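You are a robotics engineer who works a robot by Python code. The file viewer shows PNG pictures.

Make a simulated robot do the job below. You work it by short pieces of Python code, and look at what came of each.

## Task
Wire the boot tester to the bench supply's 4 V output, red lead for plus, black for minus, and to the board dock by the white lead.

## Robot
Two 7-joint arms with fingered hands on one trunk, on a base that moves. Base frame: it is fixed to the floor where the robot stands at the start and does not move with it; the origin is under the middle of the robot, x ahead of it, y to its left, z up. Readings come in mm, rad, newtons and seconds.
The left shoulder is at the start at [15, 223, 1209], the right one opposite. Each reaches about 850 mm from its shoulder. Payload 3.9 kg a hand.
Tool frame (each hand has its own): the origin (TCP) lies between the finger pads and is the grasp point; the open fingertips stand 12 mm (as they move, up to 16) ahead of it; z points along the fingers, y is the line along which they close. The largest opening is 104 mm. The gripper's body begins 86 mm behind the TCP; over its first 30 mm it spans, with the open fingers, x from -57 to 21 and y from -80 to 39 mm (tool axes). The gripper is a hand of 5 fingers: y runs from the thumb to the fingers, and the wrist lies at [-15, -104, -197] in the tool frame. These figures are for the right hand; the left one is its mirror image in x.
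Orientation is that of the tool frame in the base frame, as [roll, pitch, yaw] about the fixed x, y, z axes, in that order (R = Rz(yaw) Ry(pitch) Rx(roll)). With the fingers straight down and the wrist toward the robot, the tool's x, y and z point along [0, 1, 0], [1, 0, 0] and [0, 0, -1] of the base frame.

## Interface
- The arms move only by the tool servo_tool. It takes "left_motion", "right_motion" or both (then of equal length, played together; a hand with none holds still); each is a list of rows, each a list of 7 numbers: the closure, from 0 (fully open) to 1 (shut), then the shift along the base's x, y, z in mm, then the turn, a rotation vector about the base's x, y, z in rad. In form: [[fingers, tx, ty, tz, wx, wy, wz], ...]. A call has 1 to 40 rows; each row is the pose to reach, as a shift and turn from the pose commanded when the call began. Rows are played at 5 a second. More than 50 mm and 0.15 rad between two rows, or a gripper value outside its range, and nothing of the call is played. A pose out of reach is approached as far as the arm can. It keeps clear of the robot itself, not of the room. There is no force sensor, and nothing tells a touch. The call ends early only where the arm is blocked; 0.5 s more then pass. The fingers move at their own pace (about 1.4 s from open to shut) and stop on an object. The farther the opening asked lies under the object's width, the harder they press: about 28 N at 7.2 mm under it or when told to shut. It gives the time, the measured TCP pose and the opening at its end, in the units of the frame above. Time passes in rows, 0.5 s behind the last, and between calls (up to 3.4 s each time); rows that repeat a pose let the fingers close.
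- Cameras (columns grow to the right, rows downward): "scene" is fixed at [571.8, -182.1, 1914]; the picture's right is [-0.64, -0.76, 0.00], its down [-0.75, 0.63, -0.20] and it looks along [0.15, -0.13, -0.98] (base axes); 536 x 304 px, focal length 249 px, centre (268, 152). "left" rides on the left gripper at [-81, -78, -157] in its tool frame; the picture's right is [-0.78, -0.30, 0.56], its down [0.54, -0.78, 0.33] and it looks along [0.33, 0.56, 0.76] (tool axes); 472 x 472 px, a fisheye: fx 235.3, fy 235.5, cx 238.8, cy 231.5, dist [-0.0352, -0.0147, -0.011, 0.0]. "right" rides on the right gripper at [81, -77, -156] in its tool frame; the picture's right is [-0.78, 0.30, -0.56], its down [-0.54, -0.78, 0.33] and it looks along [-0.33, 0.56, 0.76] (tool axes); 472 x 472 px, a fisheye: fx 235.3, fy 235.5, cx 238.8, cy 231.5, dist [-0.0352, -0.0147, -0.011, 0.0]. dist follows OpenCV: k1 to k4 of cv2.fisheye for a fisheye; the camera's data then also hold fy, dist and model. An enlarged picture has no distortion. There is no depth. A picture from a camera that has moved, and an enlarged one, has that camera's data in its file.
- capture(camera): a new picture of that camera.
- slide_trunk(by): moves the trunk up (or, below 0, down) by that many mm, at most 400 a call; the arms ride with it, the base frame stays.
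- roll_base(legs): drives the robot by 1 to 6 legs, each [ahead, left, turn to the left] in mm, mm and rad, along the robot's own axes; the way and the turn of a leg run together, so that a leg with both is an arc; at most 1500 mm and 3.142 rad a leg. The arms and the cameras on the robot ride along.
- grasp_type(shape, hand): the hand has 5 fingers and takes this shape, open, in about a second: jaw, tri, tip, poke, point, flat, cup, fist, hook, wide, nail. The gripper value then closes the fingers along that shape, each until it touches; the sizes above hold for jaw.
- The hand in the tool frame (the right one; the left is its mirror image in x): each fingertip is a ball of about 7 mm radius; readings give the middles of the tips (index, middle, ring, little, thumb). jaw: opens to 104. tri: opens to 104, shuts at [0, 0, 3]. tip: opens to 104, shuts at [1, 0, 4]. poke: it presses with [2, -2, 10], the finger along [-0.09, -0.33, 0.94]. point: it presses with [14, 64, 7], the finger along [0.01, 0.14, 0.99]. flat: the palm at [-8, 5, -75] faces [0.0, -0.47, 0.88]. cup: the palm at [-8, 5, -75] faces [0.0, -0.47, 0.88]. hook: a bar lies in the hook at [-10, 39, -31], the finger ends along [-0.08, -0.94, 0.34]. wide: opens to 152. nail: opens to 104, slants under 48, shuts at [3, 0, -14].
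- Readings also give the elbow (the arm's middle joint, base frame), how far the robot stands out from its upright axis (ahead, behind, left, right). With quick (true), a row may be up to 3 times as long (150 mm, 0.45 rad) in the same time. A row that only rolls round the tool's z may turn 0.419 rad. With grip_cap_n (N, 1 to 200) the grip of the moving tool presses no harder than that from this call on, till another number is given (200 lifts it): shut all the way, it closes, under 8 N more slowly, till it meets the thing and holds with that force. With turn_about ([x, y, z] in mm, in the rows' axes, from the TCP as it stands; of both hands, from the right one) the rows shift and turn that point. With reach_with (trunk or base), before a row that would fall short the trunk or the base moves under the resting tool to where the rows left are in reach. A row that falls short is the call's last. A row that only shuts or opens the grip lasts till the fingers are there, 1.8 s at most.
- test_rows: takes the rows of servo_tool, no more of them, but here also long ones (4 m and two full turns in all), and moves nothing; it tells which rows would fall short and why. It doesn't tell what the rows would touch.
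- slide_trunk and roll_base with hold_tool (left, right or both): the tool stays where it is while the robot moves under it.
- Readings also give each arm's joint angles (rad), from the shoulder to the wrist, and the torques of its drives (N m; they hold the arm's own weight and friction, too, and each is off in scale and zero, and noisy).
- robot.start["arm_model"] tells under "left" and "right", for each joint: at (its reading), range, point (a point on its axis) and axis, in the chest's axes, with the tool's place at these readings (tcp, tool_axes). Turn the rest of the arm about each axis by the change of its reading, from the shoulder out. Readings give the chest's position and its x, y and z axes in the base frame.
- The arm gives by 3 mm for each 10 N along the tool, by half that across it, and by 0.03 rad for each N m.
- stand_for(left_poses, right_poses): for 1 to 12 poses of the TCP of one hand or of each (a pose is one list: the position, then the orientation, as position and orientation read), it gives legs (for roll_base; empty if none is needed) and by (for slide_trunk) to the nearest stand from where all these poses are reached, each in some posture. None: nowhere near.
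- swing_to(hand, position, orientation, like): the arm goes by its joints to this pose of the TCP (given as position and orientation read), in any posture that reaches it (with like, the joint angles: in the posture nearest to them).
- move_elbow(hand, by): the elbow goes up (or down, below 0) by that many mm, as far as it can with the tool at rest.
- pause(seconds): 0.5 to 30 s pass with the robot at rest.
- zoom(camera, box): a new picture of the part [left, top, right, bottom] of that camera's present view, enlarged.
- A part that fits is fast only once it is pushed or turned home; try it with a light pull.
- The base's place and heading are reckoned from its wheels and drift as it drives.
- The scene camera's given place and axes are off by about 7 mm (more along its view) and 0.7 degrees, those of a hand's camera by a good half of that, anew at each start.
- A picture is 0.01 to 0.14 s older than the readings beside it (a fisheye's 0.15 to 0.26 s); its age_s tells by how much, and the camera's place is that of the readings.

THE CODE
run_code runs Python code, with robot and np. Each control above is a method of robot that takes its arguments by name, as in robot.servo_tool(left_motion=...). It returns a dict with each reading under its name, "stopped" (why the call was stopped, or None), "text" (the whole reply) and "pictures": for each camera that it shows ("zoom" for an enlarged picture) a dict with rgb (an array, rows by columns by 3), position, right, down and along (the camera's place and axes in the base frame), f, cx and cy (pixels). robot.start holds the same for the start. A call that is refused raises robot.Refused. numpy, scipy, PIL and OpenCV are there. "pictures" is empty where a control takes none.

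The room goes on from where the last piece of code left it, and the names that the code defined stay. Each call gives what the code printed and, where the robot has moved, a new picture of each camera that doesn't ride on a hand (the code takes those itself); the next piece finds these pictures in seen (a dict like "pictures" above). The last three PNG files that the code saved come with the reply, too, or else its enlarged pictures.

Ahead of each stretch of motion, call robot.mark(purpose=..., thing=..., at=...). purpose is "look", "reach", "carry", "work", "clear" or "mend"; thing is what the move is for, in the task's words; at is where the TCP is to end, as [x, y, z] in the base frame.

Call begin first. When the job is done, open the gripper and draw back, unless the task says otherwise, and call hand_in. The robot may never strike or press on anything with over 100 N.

Request:
begin()

```text
The code runs in /workdir/runs/start0.
t: 0.0
left_position: [498.1, 76.9, 1051.8]
left_orientation: [-3.141, -0.002, 1.573]
left_opening: 103.6
left_shape: jaw
left_fingertips: [[-5.9, 57.8, 3.2], [11.1, 59.1, 4.4], [28.0, 59.9, 0.1], [43.2, 56.5, -19.0], [-0.2, -59.0, 1.7]]
left_joint angles: [1.007, 0.251, -0.689, 1.894, 0.445, -1.977, 0.806]
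left_joint torques: [19.86, 0.85, 4.23, 0.82, -0.53, 0.11, -0.09]
left_elbow: [291.0, 293.5, 1045.4]
right_position: [361.0, -307.4, 992.8]
right_orientation: [-3.139, -0.002, 1.57]
right_opening: 103.5
right_shape: jaw
right_fingertips: [[6.0, 58.5, 2.5], [-11.1, 58.7, 3.6], [-28.8, 59.2, -0.5], [-43.1, 56.8, -19.9], [0.1, -59.0, 2.1]]
right_joint angles: [-0.311, 2.309, -0.086, 2.421, 0.714, -0.552, 1.731]
right_joint torques: [7.97, 8.22, 4.17, -1.88, -0.46, -0.14, -0.02]
right_elbow: [106.8, -465.5, 1407.0]
trunk travel left (down, up): [-323.0, 68.0]
robot x, y, heading: [0.2, -4.0, 0.0]
stands out: [574.0, 353.0, 361.0, 548.0]
chest position: [-24.1, -1.6, 1208.4]
chest axes: [[0.9998, 0.0, -0.0191], [0.0, 1.0, 0.0012], [0.0191, -0.0012, 0.9998]]
at 0 s; pictures: scene
```

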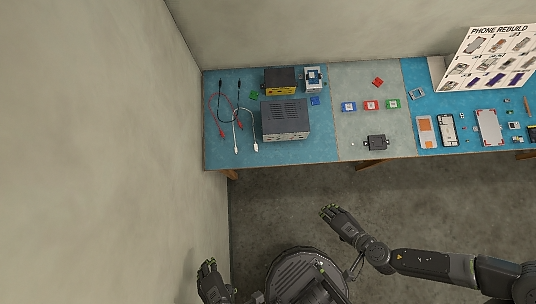

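```python
import numpy as np, json
from PIL import Image
s=robot.start
print(s.keys())
for k,v in s['pictures'].items():
    print(k,{a:b for a,b in v.items() if a!='rgb'})
print(json.dumps(s['arm_model'],default=str))
z=robot.zoom(camera='scene',box=[195,55,345,175])
print(z['text'])
z2=robot.zoom(camera='scene',box=[255,55,335,115])
z3=robot.zoom(camera='scene',box=[195,65,275,165])
```

```text
dict_keys(['stopped', 'text', 't', 'left_position', 'left_orientation', 'left_opening', 'left_shape', 'left_fingertips', 'left_joint angles', 'left_joint torques', 'left_elbow', 'right_position', 'right_orientation', 'right_opening', 'right_shape', 'right_fingertips', 'right_joint angles', 'right_joint torques', 'right_elbow', 'trunk travel left (down, up)', 'robot x, y, heading', 'stands out', 'chest position', 'chest axes', 'pictures', 'arm_model'])
scene {'position': array([ 571.8, -182.1, 1914. ]), 'right': array([-0.6446, -0.7645,  0.    ]), 'down': array([-0.7494,  0.6319, -0.1979]), 'along': array([ 0.1513, -0.1276, -0.9802]), 'f': 249.2, 'cx': 268.0, 'cy': 152.0, 'age_s': 0.097}
right {'position': array([ 284.3, -226.4, 1149.5]), 'right': array([ 0.2974, -0.7762,  0.5559]), 'down': array([-0.7772, -0.5351, -0.3312]), 'along': array([ 0.5545, -0.3336, -0.7625]), 'f': 235.3, 'cx': 238.8, 'cy': 231.5, 'fy': 235.5, 'dist': array([-0.0352, -0.0147, -0.011 ,  0.    ]), 'model': 'fisheye', 'age_s': 0.18}
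left {'position': array([ 420.6,   -5.4, 1208.5]), 'right': array([-0.2969, -0.7762, -0.5563]), 'down': array([-0.7784,  0.5342, -0.3299]), 'along': array([ 0.5532,  0.335 , -0.7627]), 'f': 235.3, 'cx': 238.8, 'cy': 231.5, 'fy': 235.5, 'dist': array([-0.0352, -0.0147, -0.011 ,  0.    ]), 'model': 'fisheye', 'age_s': 0.217}
{"left": {"at": [1.00723, 0.25115, -0.68888, 1.89298, 0.44419, -1.97711, 0.80634], "range": [[-1.15192, 2.96706], [-0.40143, 2.56563], [-2.56563, 2.56563], [0.03491, 2.51327], [-2.86234, 2.86234], [-2.00713, 2.00713], [-3.00197, 3.00197]], "point": [[39.1, 154.9, 0.4], [39.1, 224.5, 0.3], [119.6, 248.8, -50.5], [318.4, 293.4, -157.6], [362.3, 230.1, -95.7], [415.4, 94.0, 49.0], [449.3, 94.0, 5.6]], "axis": [[0.0, -1.0, 0.0012], [0.5335, 0.001, 0.8458], [-0.8193, -0.2479, 0.517], [-0.1769, -0.7485, -0.6391], [-0.258, 0.6619, -0.7038], [-0.5679, -0.6932, -0.4438], [-0.6161, 0.0004, 0.7877]], "slides": [false, false, false, false, false, false, false], "tcp": [523.4, 78.9, -146.3], "tool_axes": [[-0.001, 1.0, -0.0012], [0.9998, 0.001, 0.0179], [0.0179, -0.0012, -0.9998]]}, "right": {"at": [-0.30997, 2.30907, -0.08587, 2.4213, 0.71367, -0.55187, 1.73067], "range": [[-1.15192, 2.96706], [-0.40143, 2.56563], [-2.56563, 2.56563], [0.03491, 2.51327], [-2.86234, 2.86234], [-2.00713, 2.00713], [-3.00197, 3.00197]], "point": [[39.1, -152.1, 0.8], [39.1, -221.6, 0.9], [59.2, -294.3, 64.0], [124.7, -464.9, 203.9], [185.9, -425.5, 137.0], [280.3, -319.2, -11.5], [314.2, -319.2, -54.8]], "axis": [[0.0, -1.0, 0.0012], [-0.9526, 0.0004, 0.3043], [0.2047, -0.7389, 0.6419], [0.3059, 0.6713, 0.6751], [0.4594, 0.5171, -0.7222], [0.7772, 0.1598, 0.6087], [0.6167, -0.0005, -0.7872]], "slides": [false, false, false, false, false, false, false], "tcp": [388.4, -304.3, -206.8],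 "tool_axes": [[-0.0002, 1.0, -0.0008], [0.9998, 0.0002, 0.0187], [0.0187, -0.0008, -0.9998]]}}
2.53 times; it has an f, cx and cy of its own
at 0 s; pictures: 002_zoom.png, 003_zoom.png, 004_zoom.png
```

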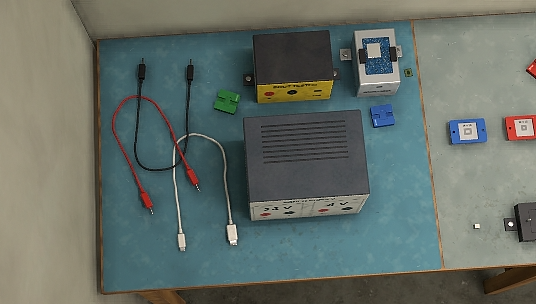

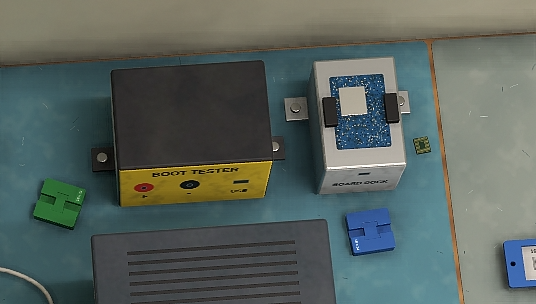

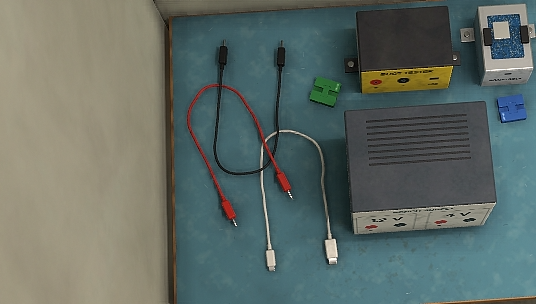

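```python
import cv2
def save(p,name,scale=1):
    im=Image.fromarray(np.asarray(p['rgb']).astype(np.uint8))
    if scale!=1: im=im.resize((int(im.width*scale),int(im.height*scale)),Image.LANCZOS)
    im.save(name)
def zz(cam,box):
    r=robot.zoom(camera=cam,box=box); return r['pictures']['zoom']
A=zz('scene',[240,110,330,161]); save(A,'a.png',2)
B=zz('scene',[250,60,340,111]); save(B,'b.png',2)
L=robot.capture(camera='left')['pictures']['left']; R=robot.capture(camera='right')['pictures']['right']
im=np.hstack([L['rgb'],R['rgb']]); Image.fromarray(im).resize((1888,944),Image.LANCZOS).save('c.png')
print({a:b for a,b in A.items() if a!='rgb'})
```

```text
{'position': array([ 571.8, -182.1, 1914. ]), 'right': array([-0.6446, -0.7645,  0.    ]), 'down': array([-0.7494,  0.6319, -0.1979]), 'along': array([ 0.1513, -0.1276, -0.9802]), 'f': 1484.1, 'cx': 166.8, 'cy': 250.3, 'age_s': 0.097}
at 0 s; pictures: a.png, b.png, c.png
```

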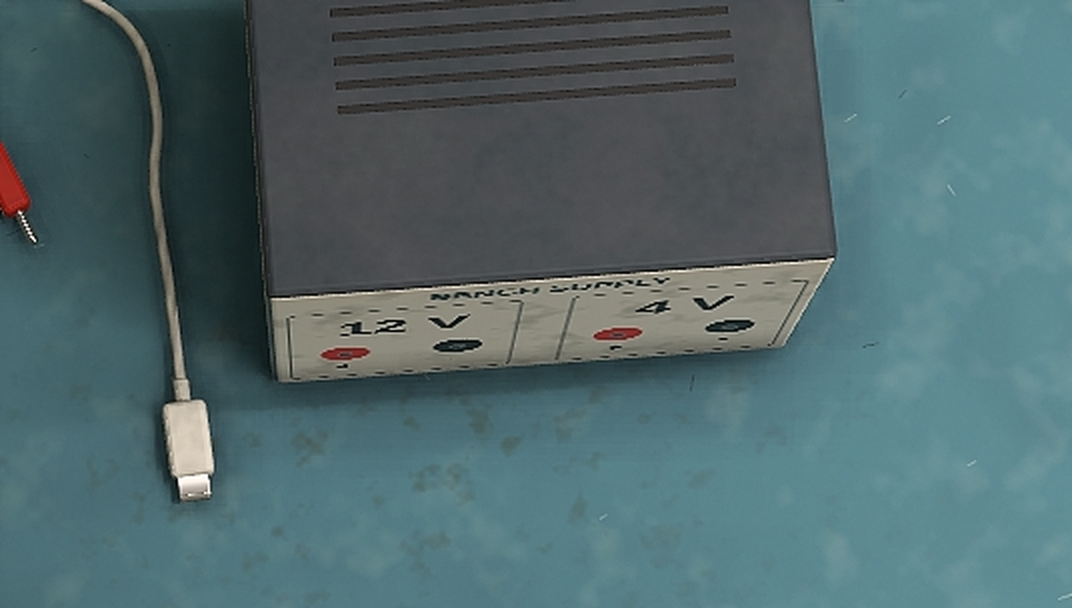

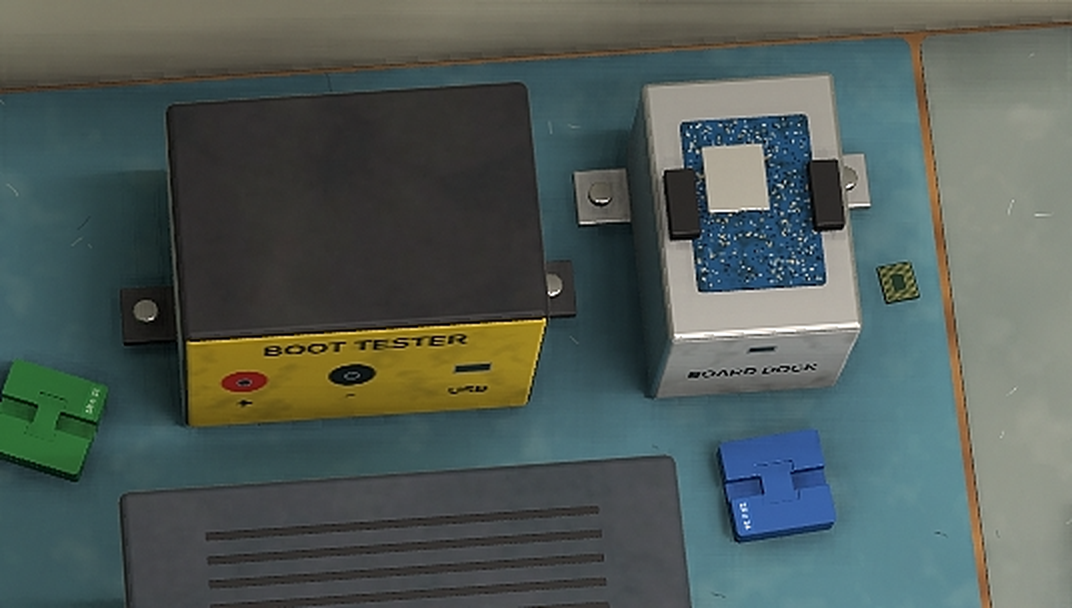

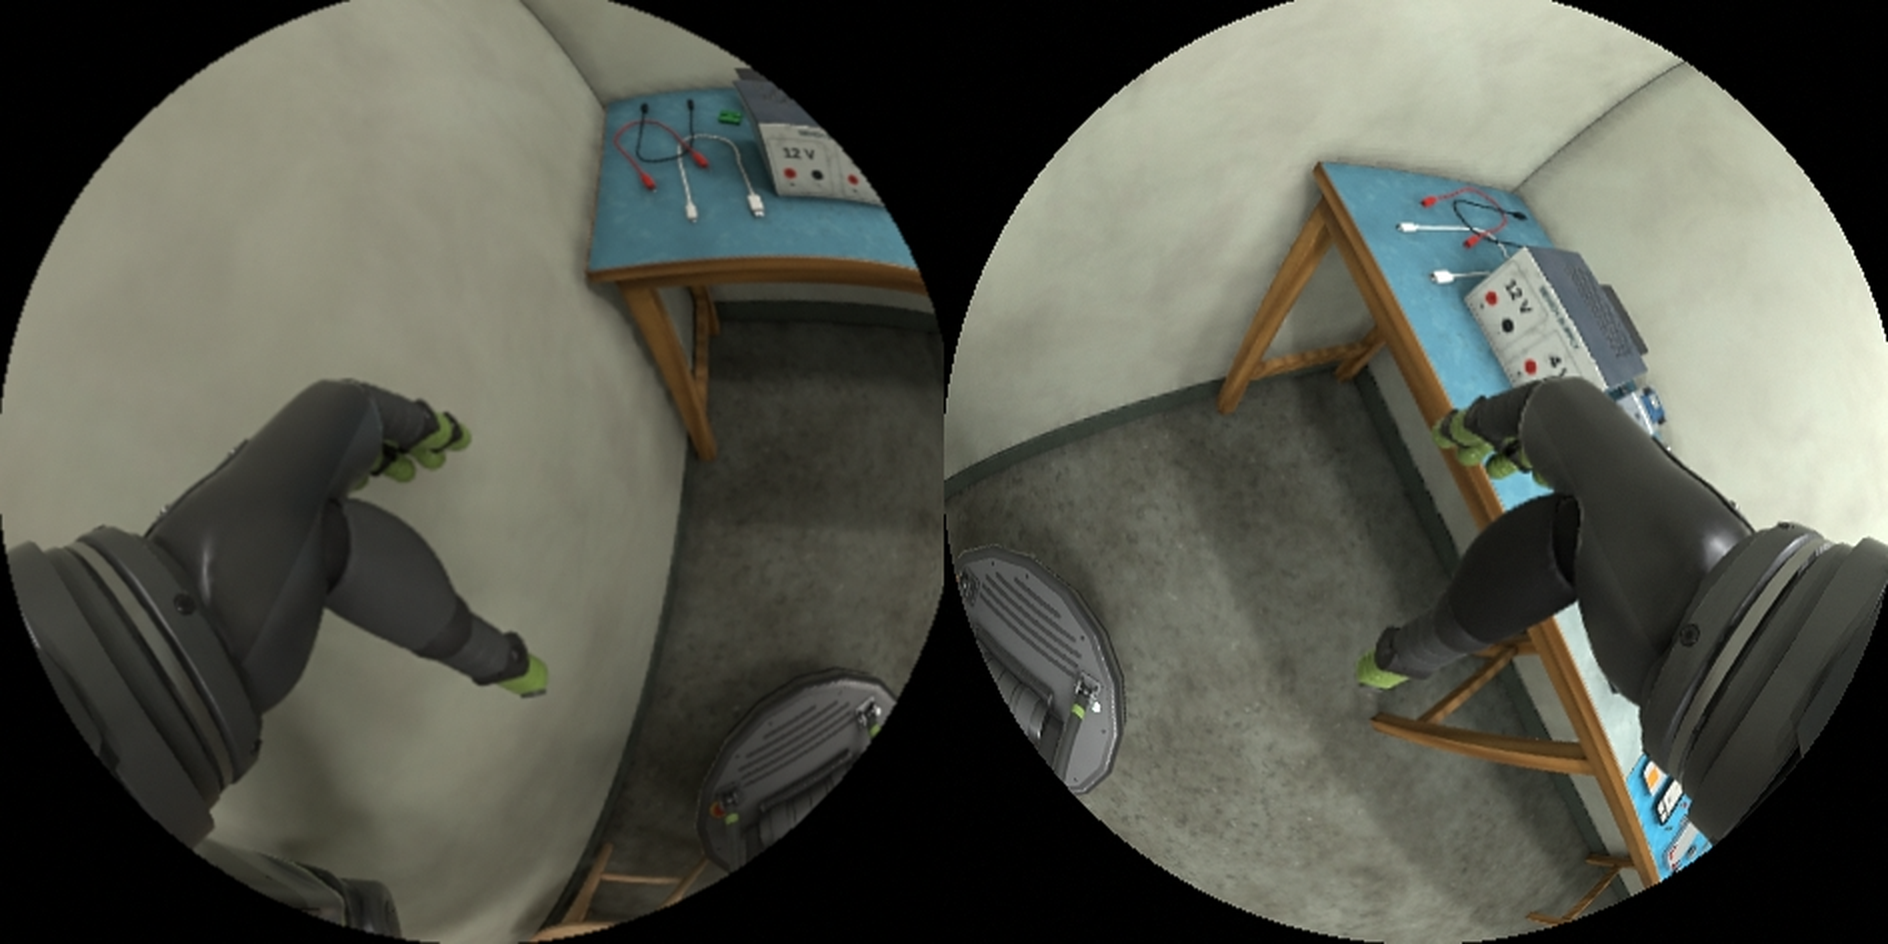

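```python
def ray(p,u,v):
    fy=p.get('fy',p['f'])
    x=(u-p['cx'])/p['f']; y=(v-p['cy'])/fy
    if p.get('model')=='fisheye':
        td=np.hypot(x,y); k=p['dist']; th=td
        for _ in range(20):
            f=th*(1+k[0]*th**2+k[1]*th**4+k[2]*th**6+k[3]*th**8)-td
            df=1+3*k[0]*th**2+5*k[1]*th**4+7*k[2]*th**6+9*k[3]*th**8
            th-=f/df
        if td>1e-9: d=np.array([x/td*np.sin(th),y/td*np.sin(th),np.cos(th)])
        else: d=np.array([0,0,1.])
    else: d=np.array([x,y,1.])
    M=np.array([p['right'],p['down'],p['along']]).T
    d=M@d
    return np.array(p['position'],float),d/np.linalg.norm(d)
def proj(p,X):
    M=np.array([p['right'],p['down'],p['along']]).T
    c=np.linalg.solve(M,np.array(X,float)-p['position'])
    fy=p.get('fy',p['f'])
    if p.get('model')=='fisheye':
        r=np.hypot(c[0],c[1]); th=np.arctan2(r,c[2]); k=p['dist']
        td=th*(1+k[0]*th**2+k[1]*th**4+k[2]*th**6+k[3]*th**8)
        return np.array([p['cx']+p['f']*td*c[0]/r,p['cy']+fy*td*c[1]/r])
    return np.array([p['cx']+p['f']*c[0]/c[2],p['cy']+fy*c[1]/c[2]])
def tri(rays):
    A=np.zeros((3,3));b=np.zeros(3)
    for o,d in rays:
        P=np.eye(3)-np.outer(d,d);A+=P;b+=P@o
    X=np.linalg.solve(A,b)
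    return X,[round(float(np.linalg.norm(np.cross(X-o,d))),1) for o,d in rays]
def onz(p,u,v,z):
    o,d=ray(p,u,v); return o+d*(z-o[2])/d[2]
np.set_printoptions(precision=2,suppress=True,linewidth=160)
L1=zz('left',[290,25,440,150]); save(L1,'a.png',2)
R1=zz('right',[180,70,350,215]); save(R1,'b.png',2)
S1=zz('scene',[195,65,285,175]); save(S1,'c.png',3)
for q in (L1,R1,S1): print(q['rgb'].shape,{a:b for a,b in q.items() if a!='rgb'})
```

```text
(472, 472, 3) {'position': array([ 420.6,   -5.4, 1208.5]), 'right': array([-0.3 , -0.78, -0.56]), 'down': array([-0.78,  0.53, -0.33]), 'along': array([ 0.55,  0.34, -0.76]), 'f': 246.9, 'cx': -57.6, 'cy': 529.2, 'age_s': 0.217}
(472, 472, 3) {'position': array([ 284.3, -226.4, 1149.5]), 'right': array([ 0.3 , -0.78,  0.56]), 'down': array([-0.78, -0.54, -0.33]), 'along': array([ 0.55, -0.33, -0.76]), 'f': 478.0, 'cx': 152.2, 'cy': 484.5, 'age_s': 0.18}
(304, 536, 3) {'position': array([ 571.8, -182.1, 1914. ]), 'right': array([-0.64, -0.76,  0.  ]), 'down': array([-0.75,  0.63, -0.2 ]), 'along': array([ 0.15, -0.13, -0.98]), 'f': 688.7, 'cx': 345.4, 'cy': 240.4, 'age_s': 0.097}
at 0 s; pictures: a.png, b.png, c.png
```

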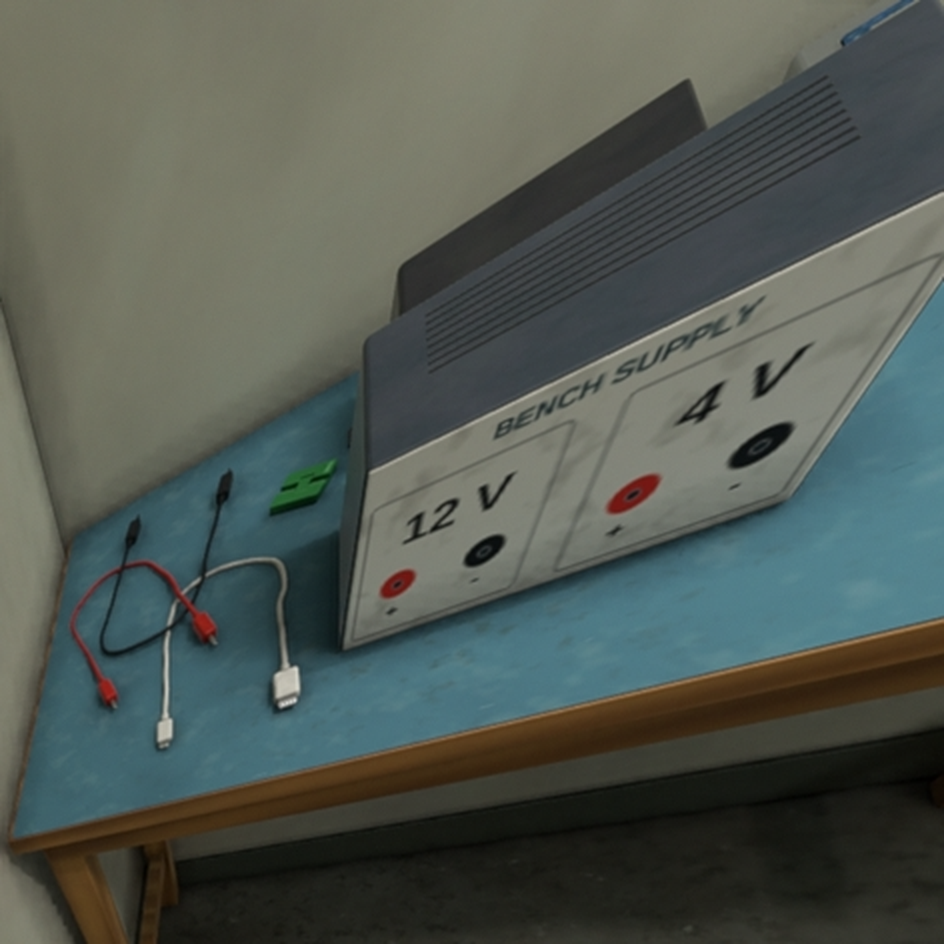

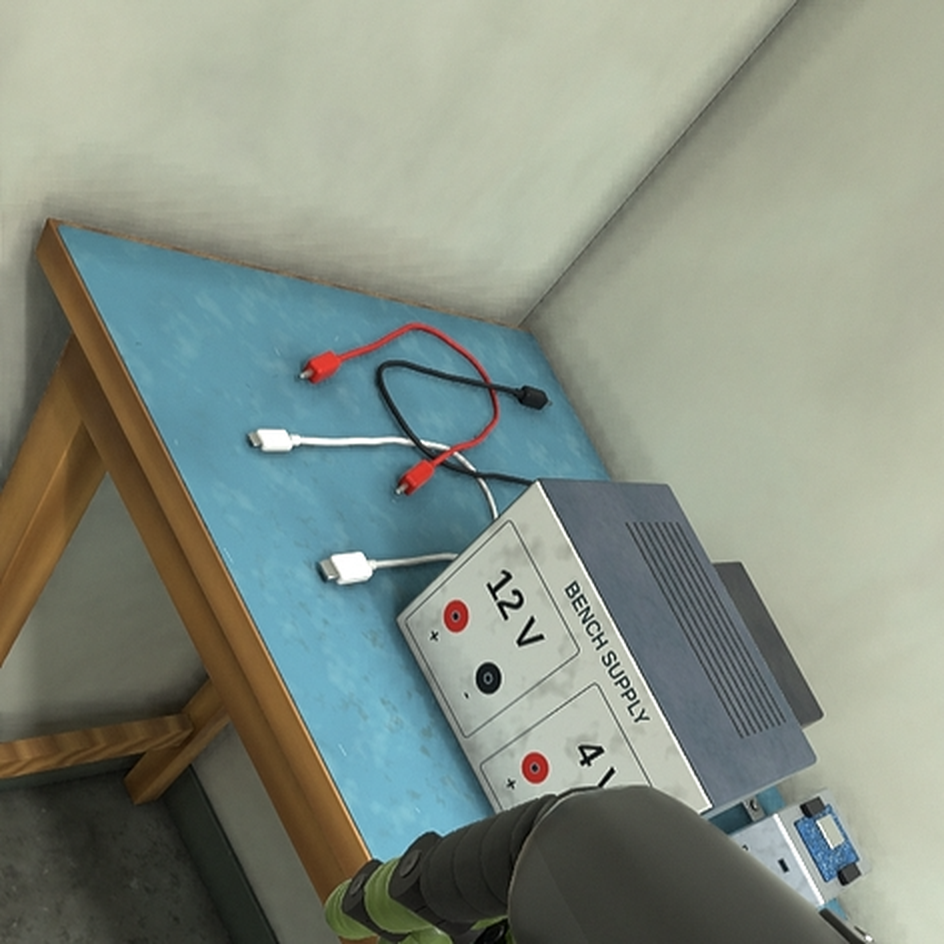

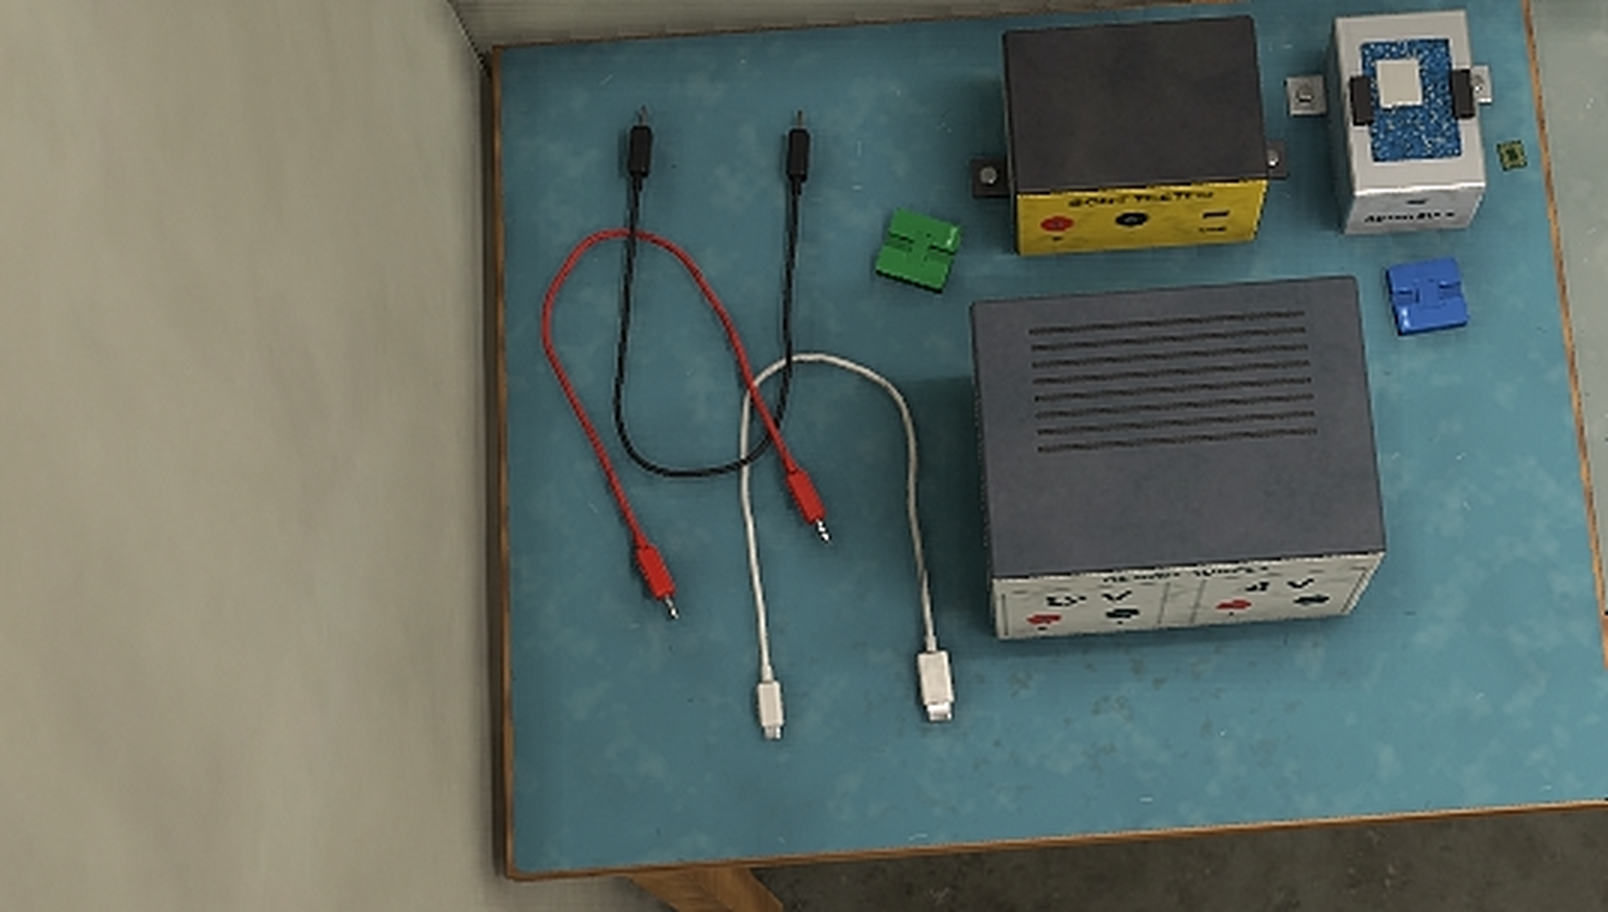

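```python
def T3(l=None,r=None,s=None):
    rs=[]
    if l: rs.append(ray(L1,l[0]/2,l[1]/2))
    if r: rs.append(ray(R1,r[0]/2,r[1]/2))
    if s: rs.append(ray(S1,s[0]/3,s[1]/3))
    return tri(rs)
P={}
for n,a in dict(
 sup_tl=((369,472),(538,481),(995,579)),
 sup_bl=((343,650),(397,620),(1001,639)),
 sup_tr=(None,(709,809),(1384,551)),
 sup_br=((790,497),None,(1349,614)),
 sup_back_l=((365,340),(668,484),(972,303)),
 sup_back_r=(None,(817,762),(1356,277)),
 r12=((398,583),(456,616),(1044,619)),
 k12=((485,550),(488,678),(1123,613)),
 r4=((634,494),(535,768),(1234,605)),
 k4=((761,445),None,(1311,599)),
 usbA=((287,683),(351,567),(936,677)),
 usbC=((165,730),(273,439),(769,702)),
 redL=((107,690),(323,366),(655,571)),
 redR=((204,626),(419,475),(805,495)),
 blkL=((134,532),(532,397),(639,151)),
 blkR=((225,487),None,(798,153)),
 corner_fl=((12,840),(50,219),(508,876)),
 corner_bl=((68,543),(524,329),(495,46)),
 test_bl=((399,268),(742,562),(1004,32)),
 test_br=((690,79),(823,716),(1252,16)),
 ).items():
    X,e=T3(*a);P[n]=X;print(n,X,e)
```

```text
sup_tl [ 795.34 -345.24  919.13] [4.0, 6.3, 3.0]
sup_bl [ 793.15 -344.92  801.99] [4.5, 7.2, 3.4]
sup_tr [ 678.54 -502.17  920.12] [2.3, 2.3]
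sup_br [ 679.28 -498.7   799.56] [1.3, 1.3]
sup_back_l [ 913.65 -431.31  919.59] [3.7, 7.4, 4.0]
sup_back_r [ 795.17 -589.26  922.08] [3.5, 3.5]
r12 [ 778.46 -364.35  840.47] [3.4, 6.4, 3.4]
k12 [ 753.79 -398.1   840.24] [3.5, 5.7, 2.6]
r4 [ 718.64 -446.18  839.81] [3.5, 5.3, 2.2]
k4 [ 694.68 -477.92  837.75] [0.9, 0.9]
usbA [ 798.85 -303.88  804.81] [3.6, 7.0, 3.7]
usbC [ 847.44 -225.97  802.9 ] [2.7, 7.2, 4.7]
redL [ 945.6  -225.04  806.25] [2.9, 8.5, 5.8]
redR [ 925.14 -315.5   807.39] [3.8, 8.5, 5.0]
blkL [1149.1  -375.5   803.46] [3.3, 8.8, 7.5]
blkR [1089.63 -440.52  800.33] [2.4, 2.4]
corner_fl [864.63 -60.75 799.32] [1.6, 8.8, 7.8]
corner_bl [1264.82 -351.02  791.54] [3.9, 8.1, 4.8]
test_bl [1038.55 -558.77  874.41] [4.3, 8.9, 5.4]
test_br [ 957.42 -668.42  873.68] [3.1, 6.3, 4.2]
at 0 s; pictures: none, as the robot has not moved
```

```python
def tile(ps,name,scale=1,cols=2):
    ims=[np.asarray(p['rgb']) if isinstance(p,dict) else p for p in ps]
    h=max(i.shape[0] for i in ims);w=max(i.shape[1] for i in ims)
    rows=(len(ims)+cols-1)//cols
    out=np.zeros((rows*h,cols*w,3),np.uint8)
    for k,i in enumerate(ims): out[(k//cols)*h:(k//cols)*h+i.shape[0],(k%cols)*w:(k%cols)*w+i.shape[1]]=i
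    Image.fromarray(out).resize((int(out.shape[1]*scale),int(out.shape[0]*scale)),Image.LANCZOS).save(name)
def zat(cam,p,X,half):
    c=proj(p,X); H,W=p['rgb'].shape[:2]
    hx=half; hy=half*H/W
    x0=min(max(c[0]-hx,0),W-2*hx); y0=min(max(c[1]-hy,0),H-2*hy)
    return zz(cam,[float(x0),float(y0),float(x0+2*hx),float(y0+2*hy)])
S0=s['pictures']['scene']
zs=[zat('right',R,P[n],18) for n in ('usbA','usbC','redR','redL')]
tile(zs,'a.png',1.3)
Sa=zz('scene',[190,72,280,123]); save(Sa,'b.png',3)
Sb=zz('scene',[190,110,280,161]); save(Sb,'c.png',3)
print(zs[0]['f'])
```

```text
1760.8
at 0 s; pictures: a.png, b.png, c.png
```

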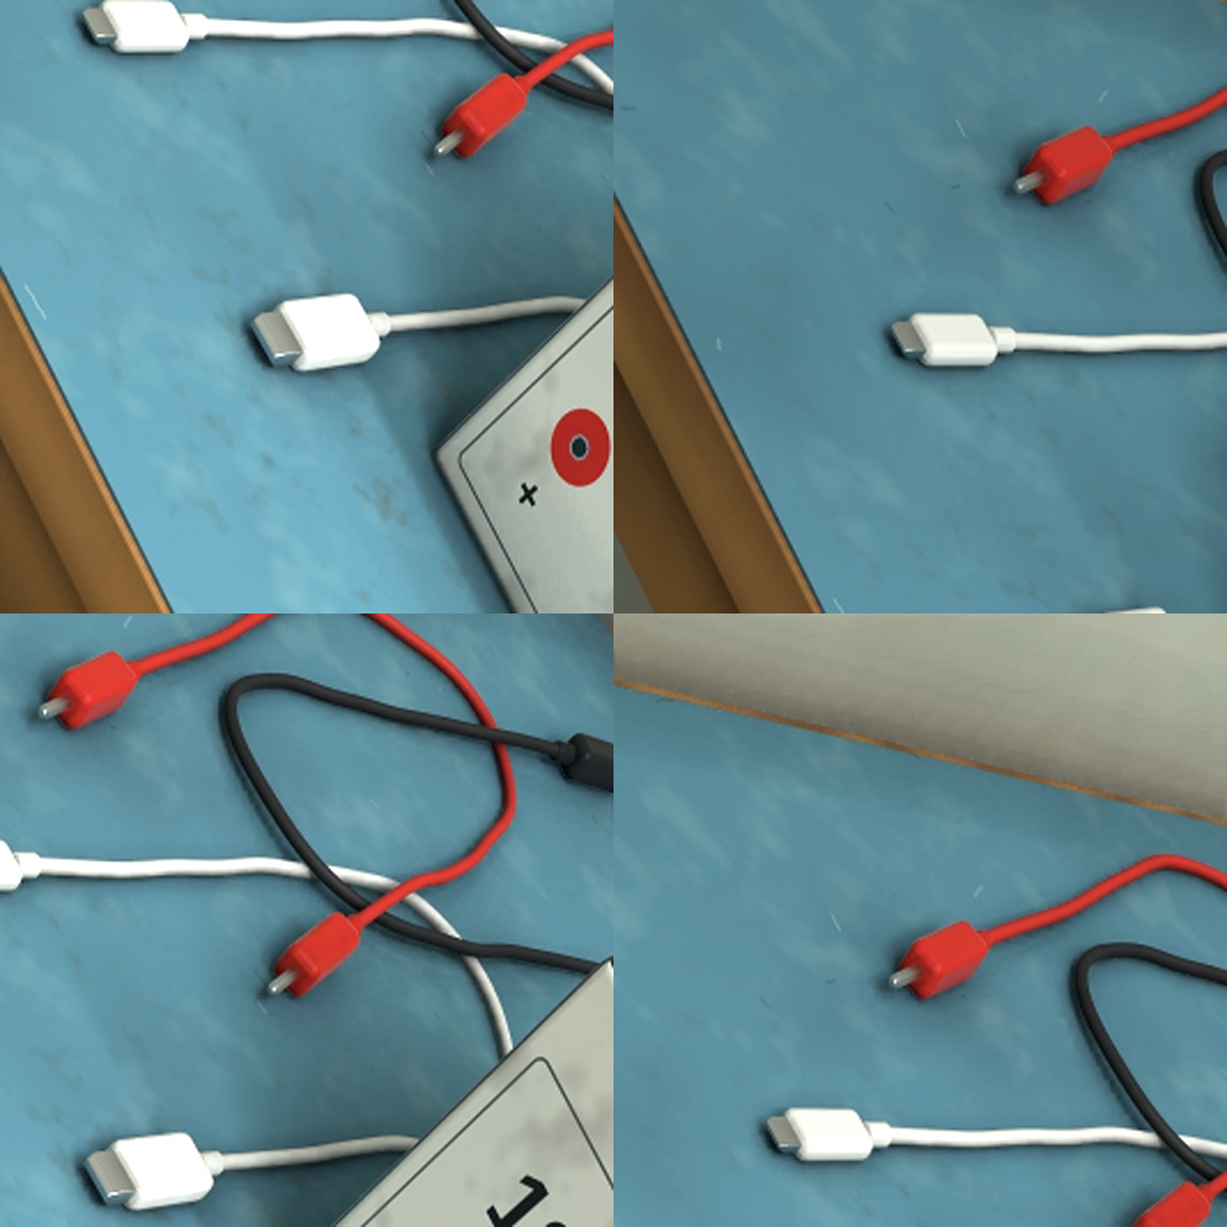

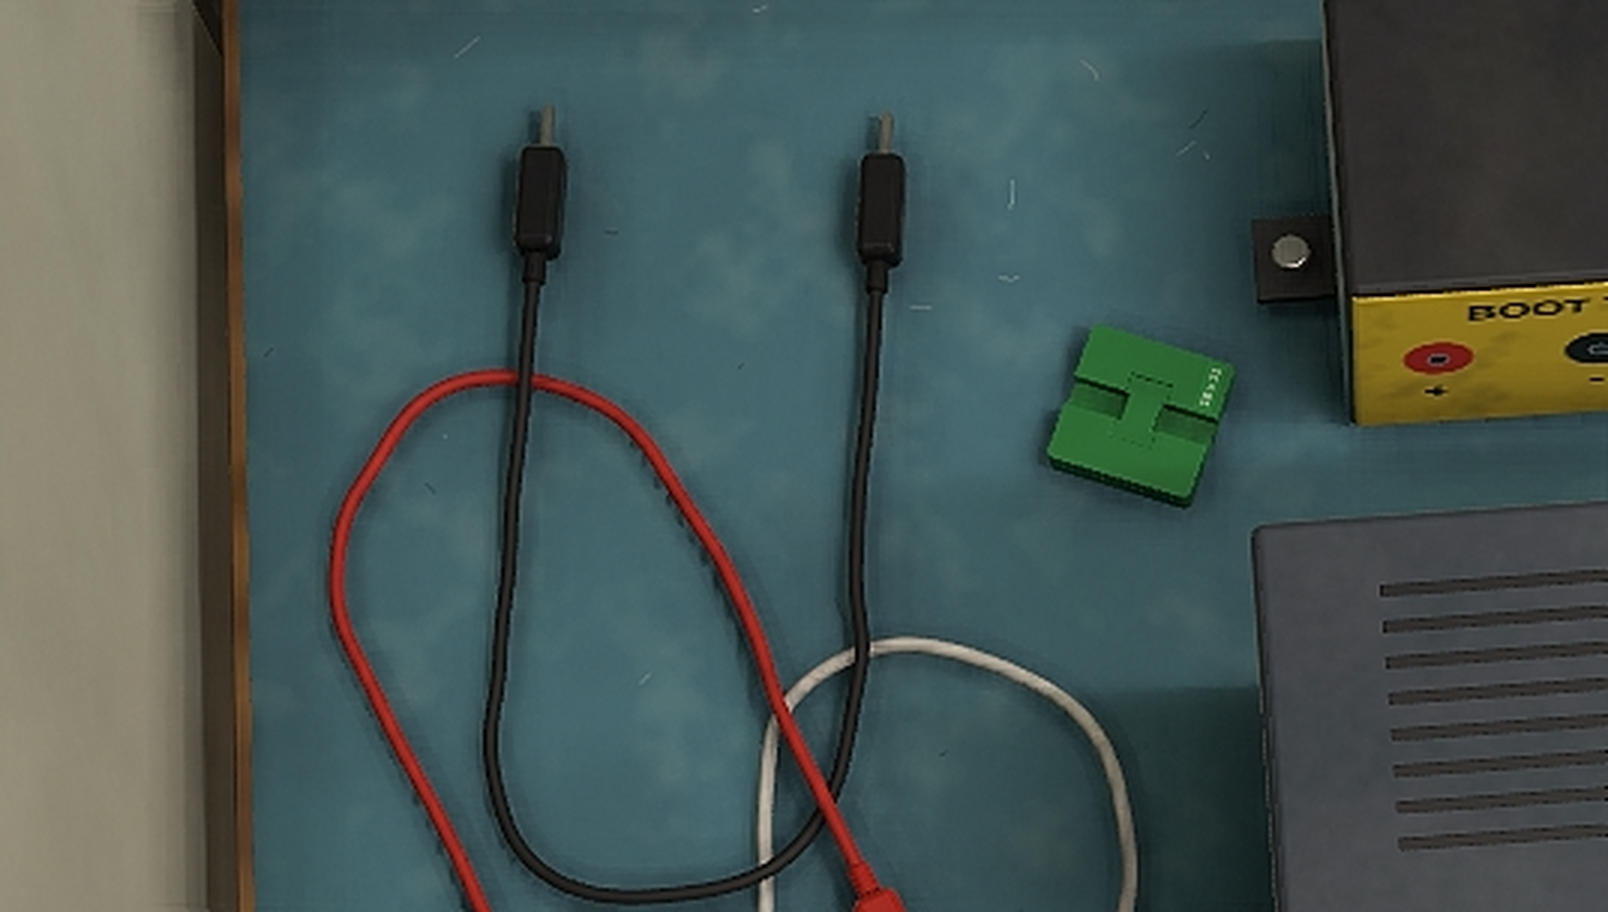

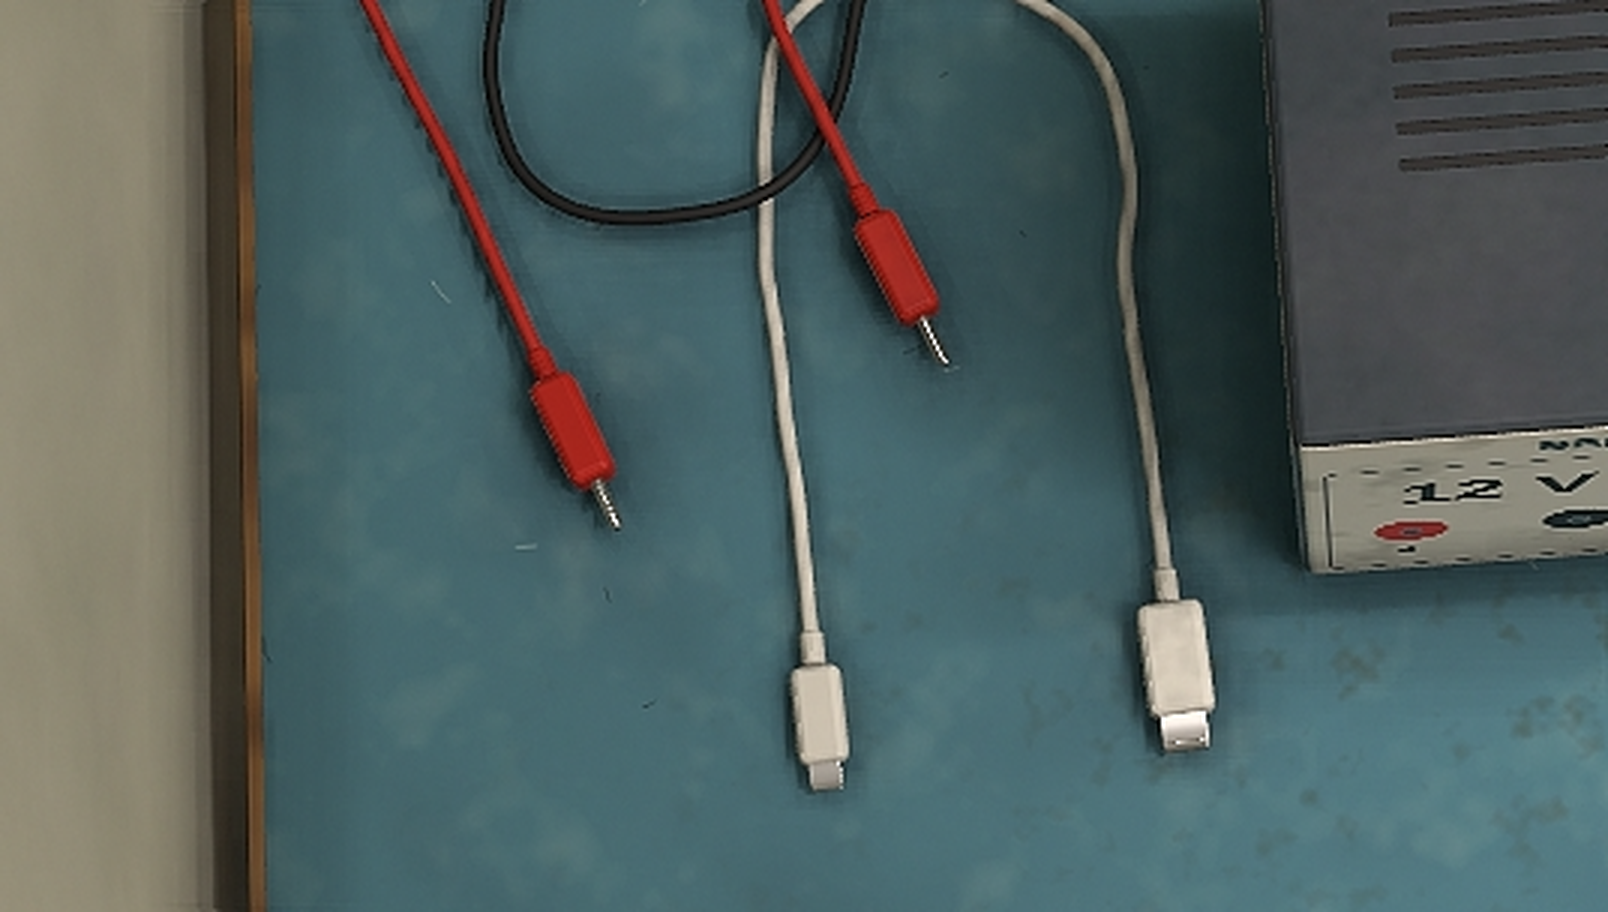

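```python
from scipy.spatial.transform import Rotation as Rot
from scipy.optimize import least_squares
obs=dict(
 sup_tl=((369,472),(538,481),(995,579)),
 sup_bl=((343,650),(397,620),(1001,639)),
 sup_tr=(None,(709,809),(1384,551)),
 sup_br=((790,497),None,(1349,614)),
 sup_back_l=((365,340),(668,484),(972,303)),
 sup_back_r=(None,(817,762),(1356,277)),
 r12=((398,583),(456,616),(1044,619)),
 k12=((485,550),(488,678),(1123,613)),
 r4=((634,494),(535,768),(1234,605)),
 k4=((761,445),None,(1311,599)),
 usbA=((287,683),(351,567),(936,677)),
 usbC=((165,730),(273,439),(769,702)),
 redL=((107,690),(323,366),(655,571)),
 redR=((204,626),(419,475),(805,495)),
 blkL=((134,532),(532,397),(639,151)),
 blkR=((225,487),None,(798,153)),
 corner_fl=((12,840),(50,219),(508,876)),
 corner_bl=((68,543),(524,329),(495,46)),
 test_bl=((399,268),(742,562),(1004,32)),
 test_br=((690,79),(823,716),(1252,16)),
 dock_s=(None,(784,865),(1417,202)))
def adj(p,x):
    q=dict(p); M=np.array([p['right'],p['down'],p['along']]).T
    q['position']=np.array(p['position'])+M@x[:3]
    M2=M@Rot.from_rotvec(x[3:6]).as_matrix()
    q['right'],q['down'],q['along']=M2.T
    return q
names=list(obs)
P['dock_s']=T3(*obs['dock_s'])[0]
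def res(x):
    cams=[adj(L1,x[0:6]),adj(R1,x[6:12]),adj(S1,x[12:18])]
    X=x[18:].reshape(-1,3); r=[]
    for n,Xi in zip(names,X):
        for c,o,sc in zip(cams,obs[n],(2,2,3)):
            if o: r+=list((proj(c,Xi)-np.array(o)/sc)/0.6)
    r+=list(x[0:3]/2.5)+list(x[3:6]/0.005)+list(x[6:9]/2.5)+list(x[9:12]/0.005)+list(x[12:15]/np.array([4,4,8]))+list(x[15:18]/0.008)
    D=dict(zip(names,X))
    r+=[(D['sup_tl'][2]-D[k][2])/.5 for k in('sup_tr','sup_back_l','sup_back_r')]+[(D['sup_bl'][2]-D[k][2])/1 for k in('sup_br','corner_fl','corner_bl')]
    r+=list((D['sup_tl']-D['sup_bl'])[:2]/.5)+list((D['sup_tr']-D['sup_br'])[:2]/.5)
    return np.array(r)
x0=np.r_[np.zeros(18),np.array([P[n] for n in names]).ravel()]
so=least_squares(res,x0,x_scale='jac');x=so.x
print(so.cost,x[:18].reshape(3,6)*[1,1,1,1000,1000,1000])
D=dict(zip(names,x[18:].reshape(-1,3)))
xs=x[12:18].copy()
er=D['sup_tr']-D['sup_tl']+D['sup_back_r']-D['sup_back_l'];th=np.arctan2(er[1],er[0])+np.pi/2
e2=D['corner_bl']-D['corner_fl'];print(np.degrees(th),np.degrees(np.arctan2(e2[1],e2[0])))
TH=np.arctan2(e2[1],e2[0]); RB=Rot.from_euler('z',TH).as_matrix(); OB=np.array([*D['corner_fl'][:2],0])
toB=lambda X:(np.array(X)-OB)@RB
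frB=lambda X:np.array(X)@RB.T+OB
for n in names: print(n,toB(D[n]))
Bc=adj(B,xs); zt=D['sup_bl'][2]
for n,(u,v,z) in dict(t_fl_bot=(189,426,zt),t_fr_bot=(528,404,zt),t_fl_top=(187,340,D['test_bl'][2]),t_fr_top=(546,318,D['test_bl'][2]),d_fl_bot=(655,398,zt),d_fr_bot=(835,386,zt),green=(45,418,zt+8),blue=(777,482,zt+8),chip=(898,283,zt)).items():
    print(n,toB(onz(Bc,u/2,v/2,z)))
def onX(p,u,v,Xb):
    o,d=ray(p,u,v); o=toB(o); d=d@RB; return o+d*(Xb-o[0])/d[0]
Xt=toB(onz(Bc,189/2,426/2,zt))[0]
for n,(u,v) in dict(tplus=(244,382),tminus=(352,375),tusb=(473,368)).items(): print(n,onX(Bc,u/2,v/2,Xt))
Xd=toB(onz(Bc,655/2,398/2,zt))[0]
for n,(u,v) in dict(dsock=(762,350),dtl=(675,335),dtr=(860,324)).items(): print(n,onX(Bc,u/2,v/2,Xd))
print('robot',toB([0,-4,0]),'L',toB(s['left_position']),'R',toB(s['right_position']),toB(s['left_elbow']),toB(s['right_elbow']))
Sc=adj(S0,xs)
print('wall foot',toB(onz(Sc,229,220,0)),toB(onz(Sc,232,270,0)),'base',toB(onz(Sc,305,246,200)),toB(onz(Sc,265,285,200)))
```

```text
36.74308871892016 [[ 1.72 -0.05 -1.07  6.94 -5.63 -3.81]
 [-1.72 -0.74 -1.04  3.43 -3.89 -0.29]
 [-1.9  -3.6   2.52  6.7   0.05  9.48]]
-36.787010538432526 -36.365668626385954
sup_tl [ 112.9  -274.16  916.72]
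sup_bl [ 113.   -274.35  795.63]
sup_tr [ 111.42 -470.48  916.  ]
sup_br [ 111.52 -470.45  796.21]
sup_back_l [ 260.83 -273.78  917.38]
sup_back_r [ 259.4  -472.17  916.82]
r12 [ 110.91 -299.71  836.75]
k12 [ 110.8  -341.91  836.5 ]
r4 [ 110.77 -402.14  835.95]
k4 [ 111.15 -444.41  835.63]
usbA [  91.8  -237.91  800.32]
usbC [  84.67 -145.31  798.74]
redL [164.08 -86.21 802.52]
redR [ 201.31 -172.03  804.17]
blkL [418.39 -87.42 802.36]
blkR [ 410.27 -179.19  801.71]
corner_fl [  0.     0.   795.27]
corner_bl [494.61  -0.   793.68]
test_bl [ 436.99 -302.65  873.41]
test_br [ 435.3  -440.83  873.13]
dock_s [ 335.97 -526.58  836.41]
t_fl_bot [ 339.83 -302.29  795.63]
t_fr_bot [ 338.95 -439.52  795.63]
t_fl_top [ 339.17 -302.28  873.41]
t_fr_top [ 337.82 -438.31  873.41]
d_fl_bot [ 337.64 -490.93  795.63]
d_fr_bot [ 337.31 -564.03  795.63]
green [ 344.   -244.82  803.63]
blue [ 294.53 -534.08  803.63]
chip [ 380.22 -594.93  795.63]
tplus [ 339.83 -324.25  832.44]
tminus [ 339.83 -366.68  831.87]
tusb [ 339.83 -414.38  830.47]
dsock [ 337.64 -527.69  832.93]
dtl [ 337.64 -490.62  851.57]
dtr [ 337.64 -562.75  849.76]
robot [-739.19 -473.59    0.  ] L [-386.06 -113.1  1051.8 ] R [-268.59 -503.85  992.8 ] [-681.26  -61.48 1045.4 ] [-379.55 -781.88 1407.  ]
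wall foot [-262.5    24.39    0.  ] [-608.79   17.92    0.  ] base [-453.17 -493.13  200.  ] [-666.36 -216.72  200.  ]
at 0 s; pictures: none, as the robot has not moved
```

```python
q1=zz('scene',[240,190,440,304]); save(q1,'a.png',2.5)
q2=zz('scene',[305,195,395,246]); save(q2,'b.png',2.5)
q3=zz('right',[0,230,140,420]); q4=zz('left',[320,300,472,472]); tile([q3,q4],'c.png',1.5)
AM=s['arm_model']
for h in AM:
    p=np.array(AM[h]['point']);print(h,np.linalg.norm(np.diff(p,axis=0),axis=1))
def poseB(pos,psi,tilt=0,roll=0):
    # bench frame: psi = direction of tool y; tilt about tool y; roll about tool x (degrees)
    R0=np.array([[0,1,0],[1,0,0],[0,0,-1.]]).T
    Rm=Rot.from_euler('z',psi,degrees=True).as_matrix()@R0@Rot.from_euler('y',tilt,degrees=True).as_matrix()@Rot.from_euler('x',roll,degrees=True).as_matrix()
    return frB(pos),RB@Rm
def plist(pR): return [float(v) for v in pR[0]]+[float(v) for v in Rot.from_matrix(pR[1]).as_euler('xyz')]
r=robot.stand_for(right_poses=[plist(poseB(*a)) for a in [((410,-179,805),90),((319,-367,836),90),((90,-444,836),90),((201,-172,805),115),((319,-324,836),-90),((90,-402,836),-90)]])
print(r['text'])
```

```text
left [ 69.6   98.24 230.18  98.82 205.62  55.07]
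right [ 69.5   98.34 230.14  98.86 205.58  54.99]
legs: [[450.0, -150.0, 0.0]]
by: -300.0
at 0 s; pictures: scene, a.png, b.png, c.png
```

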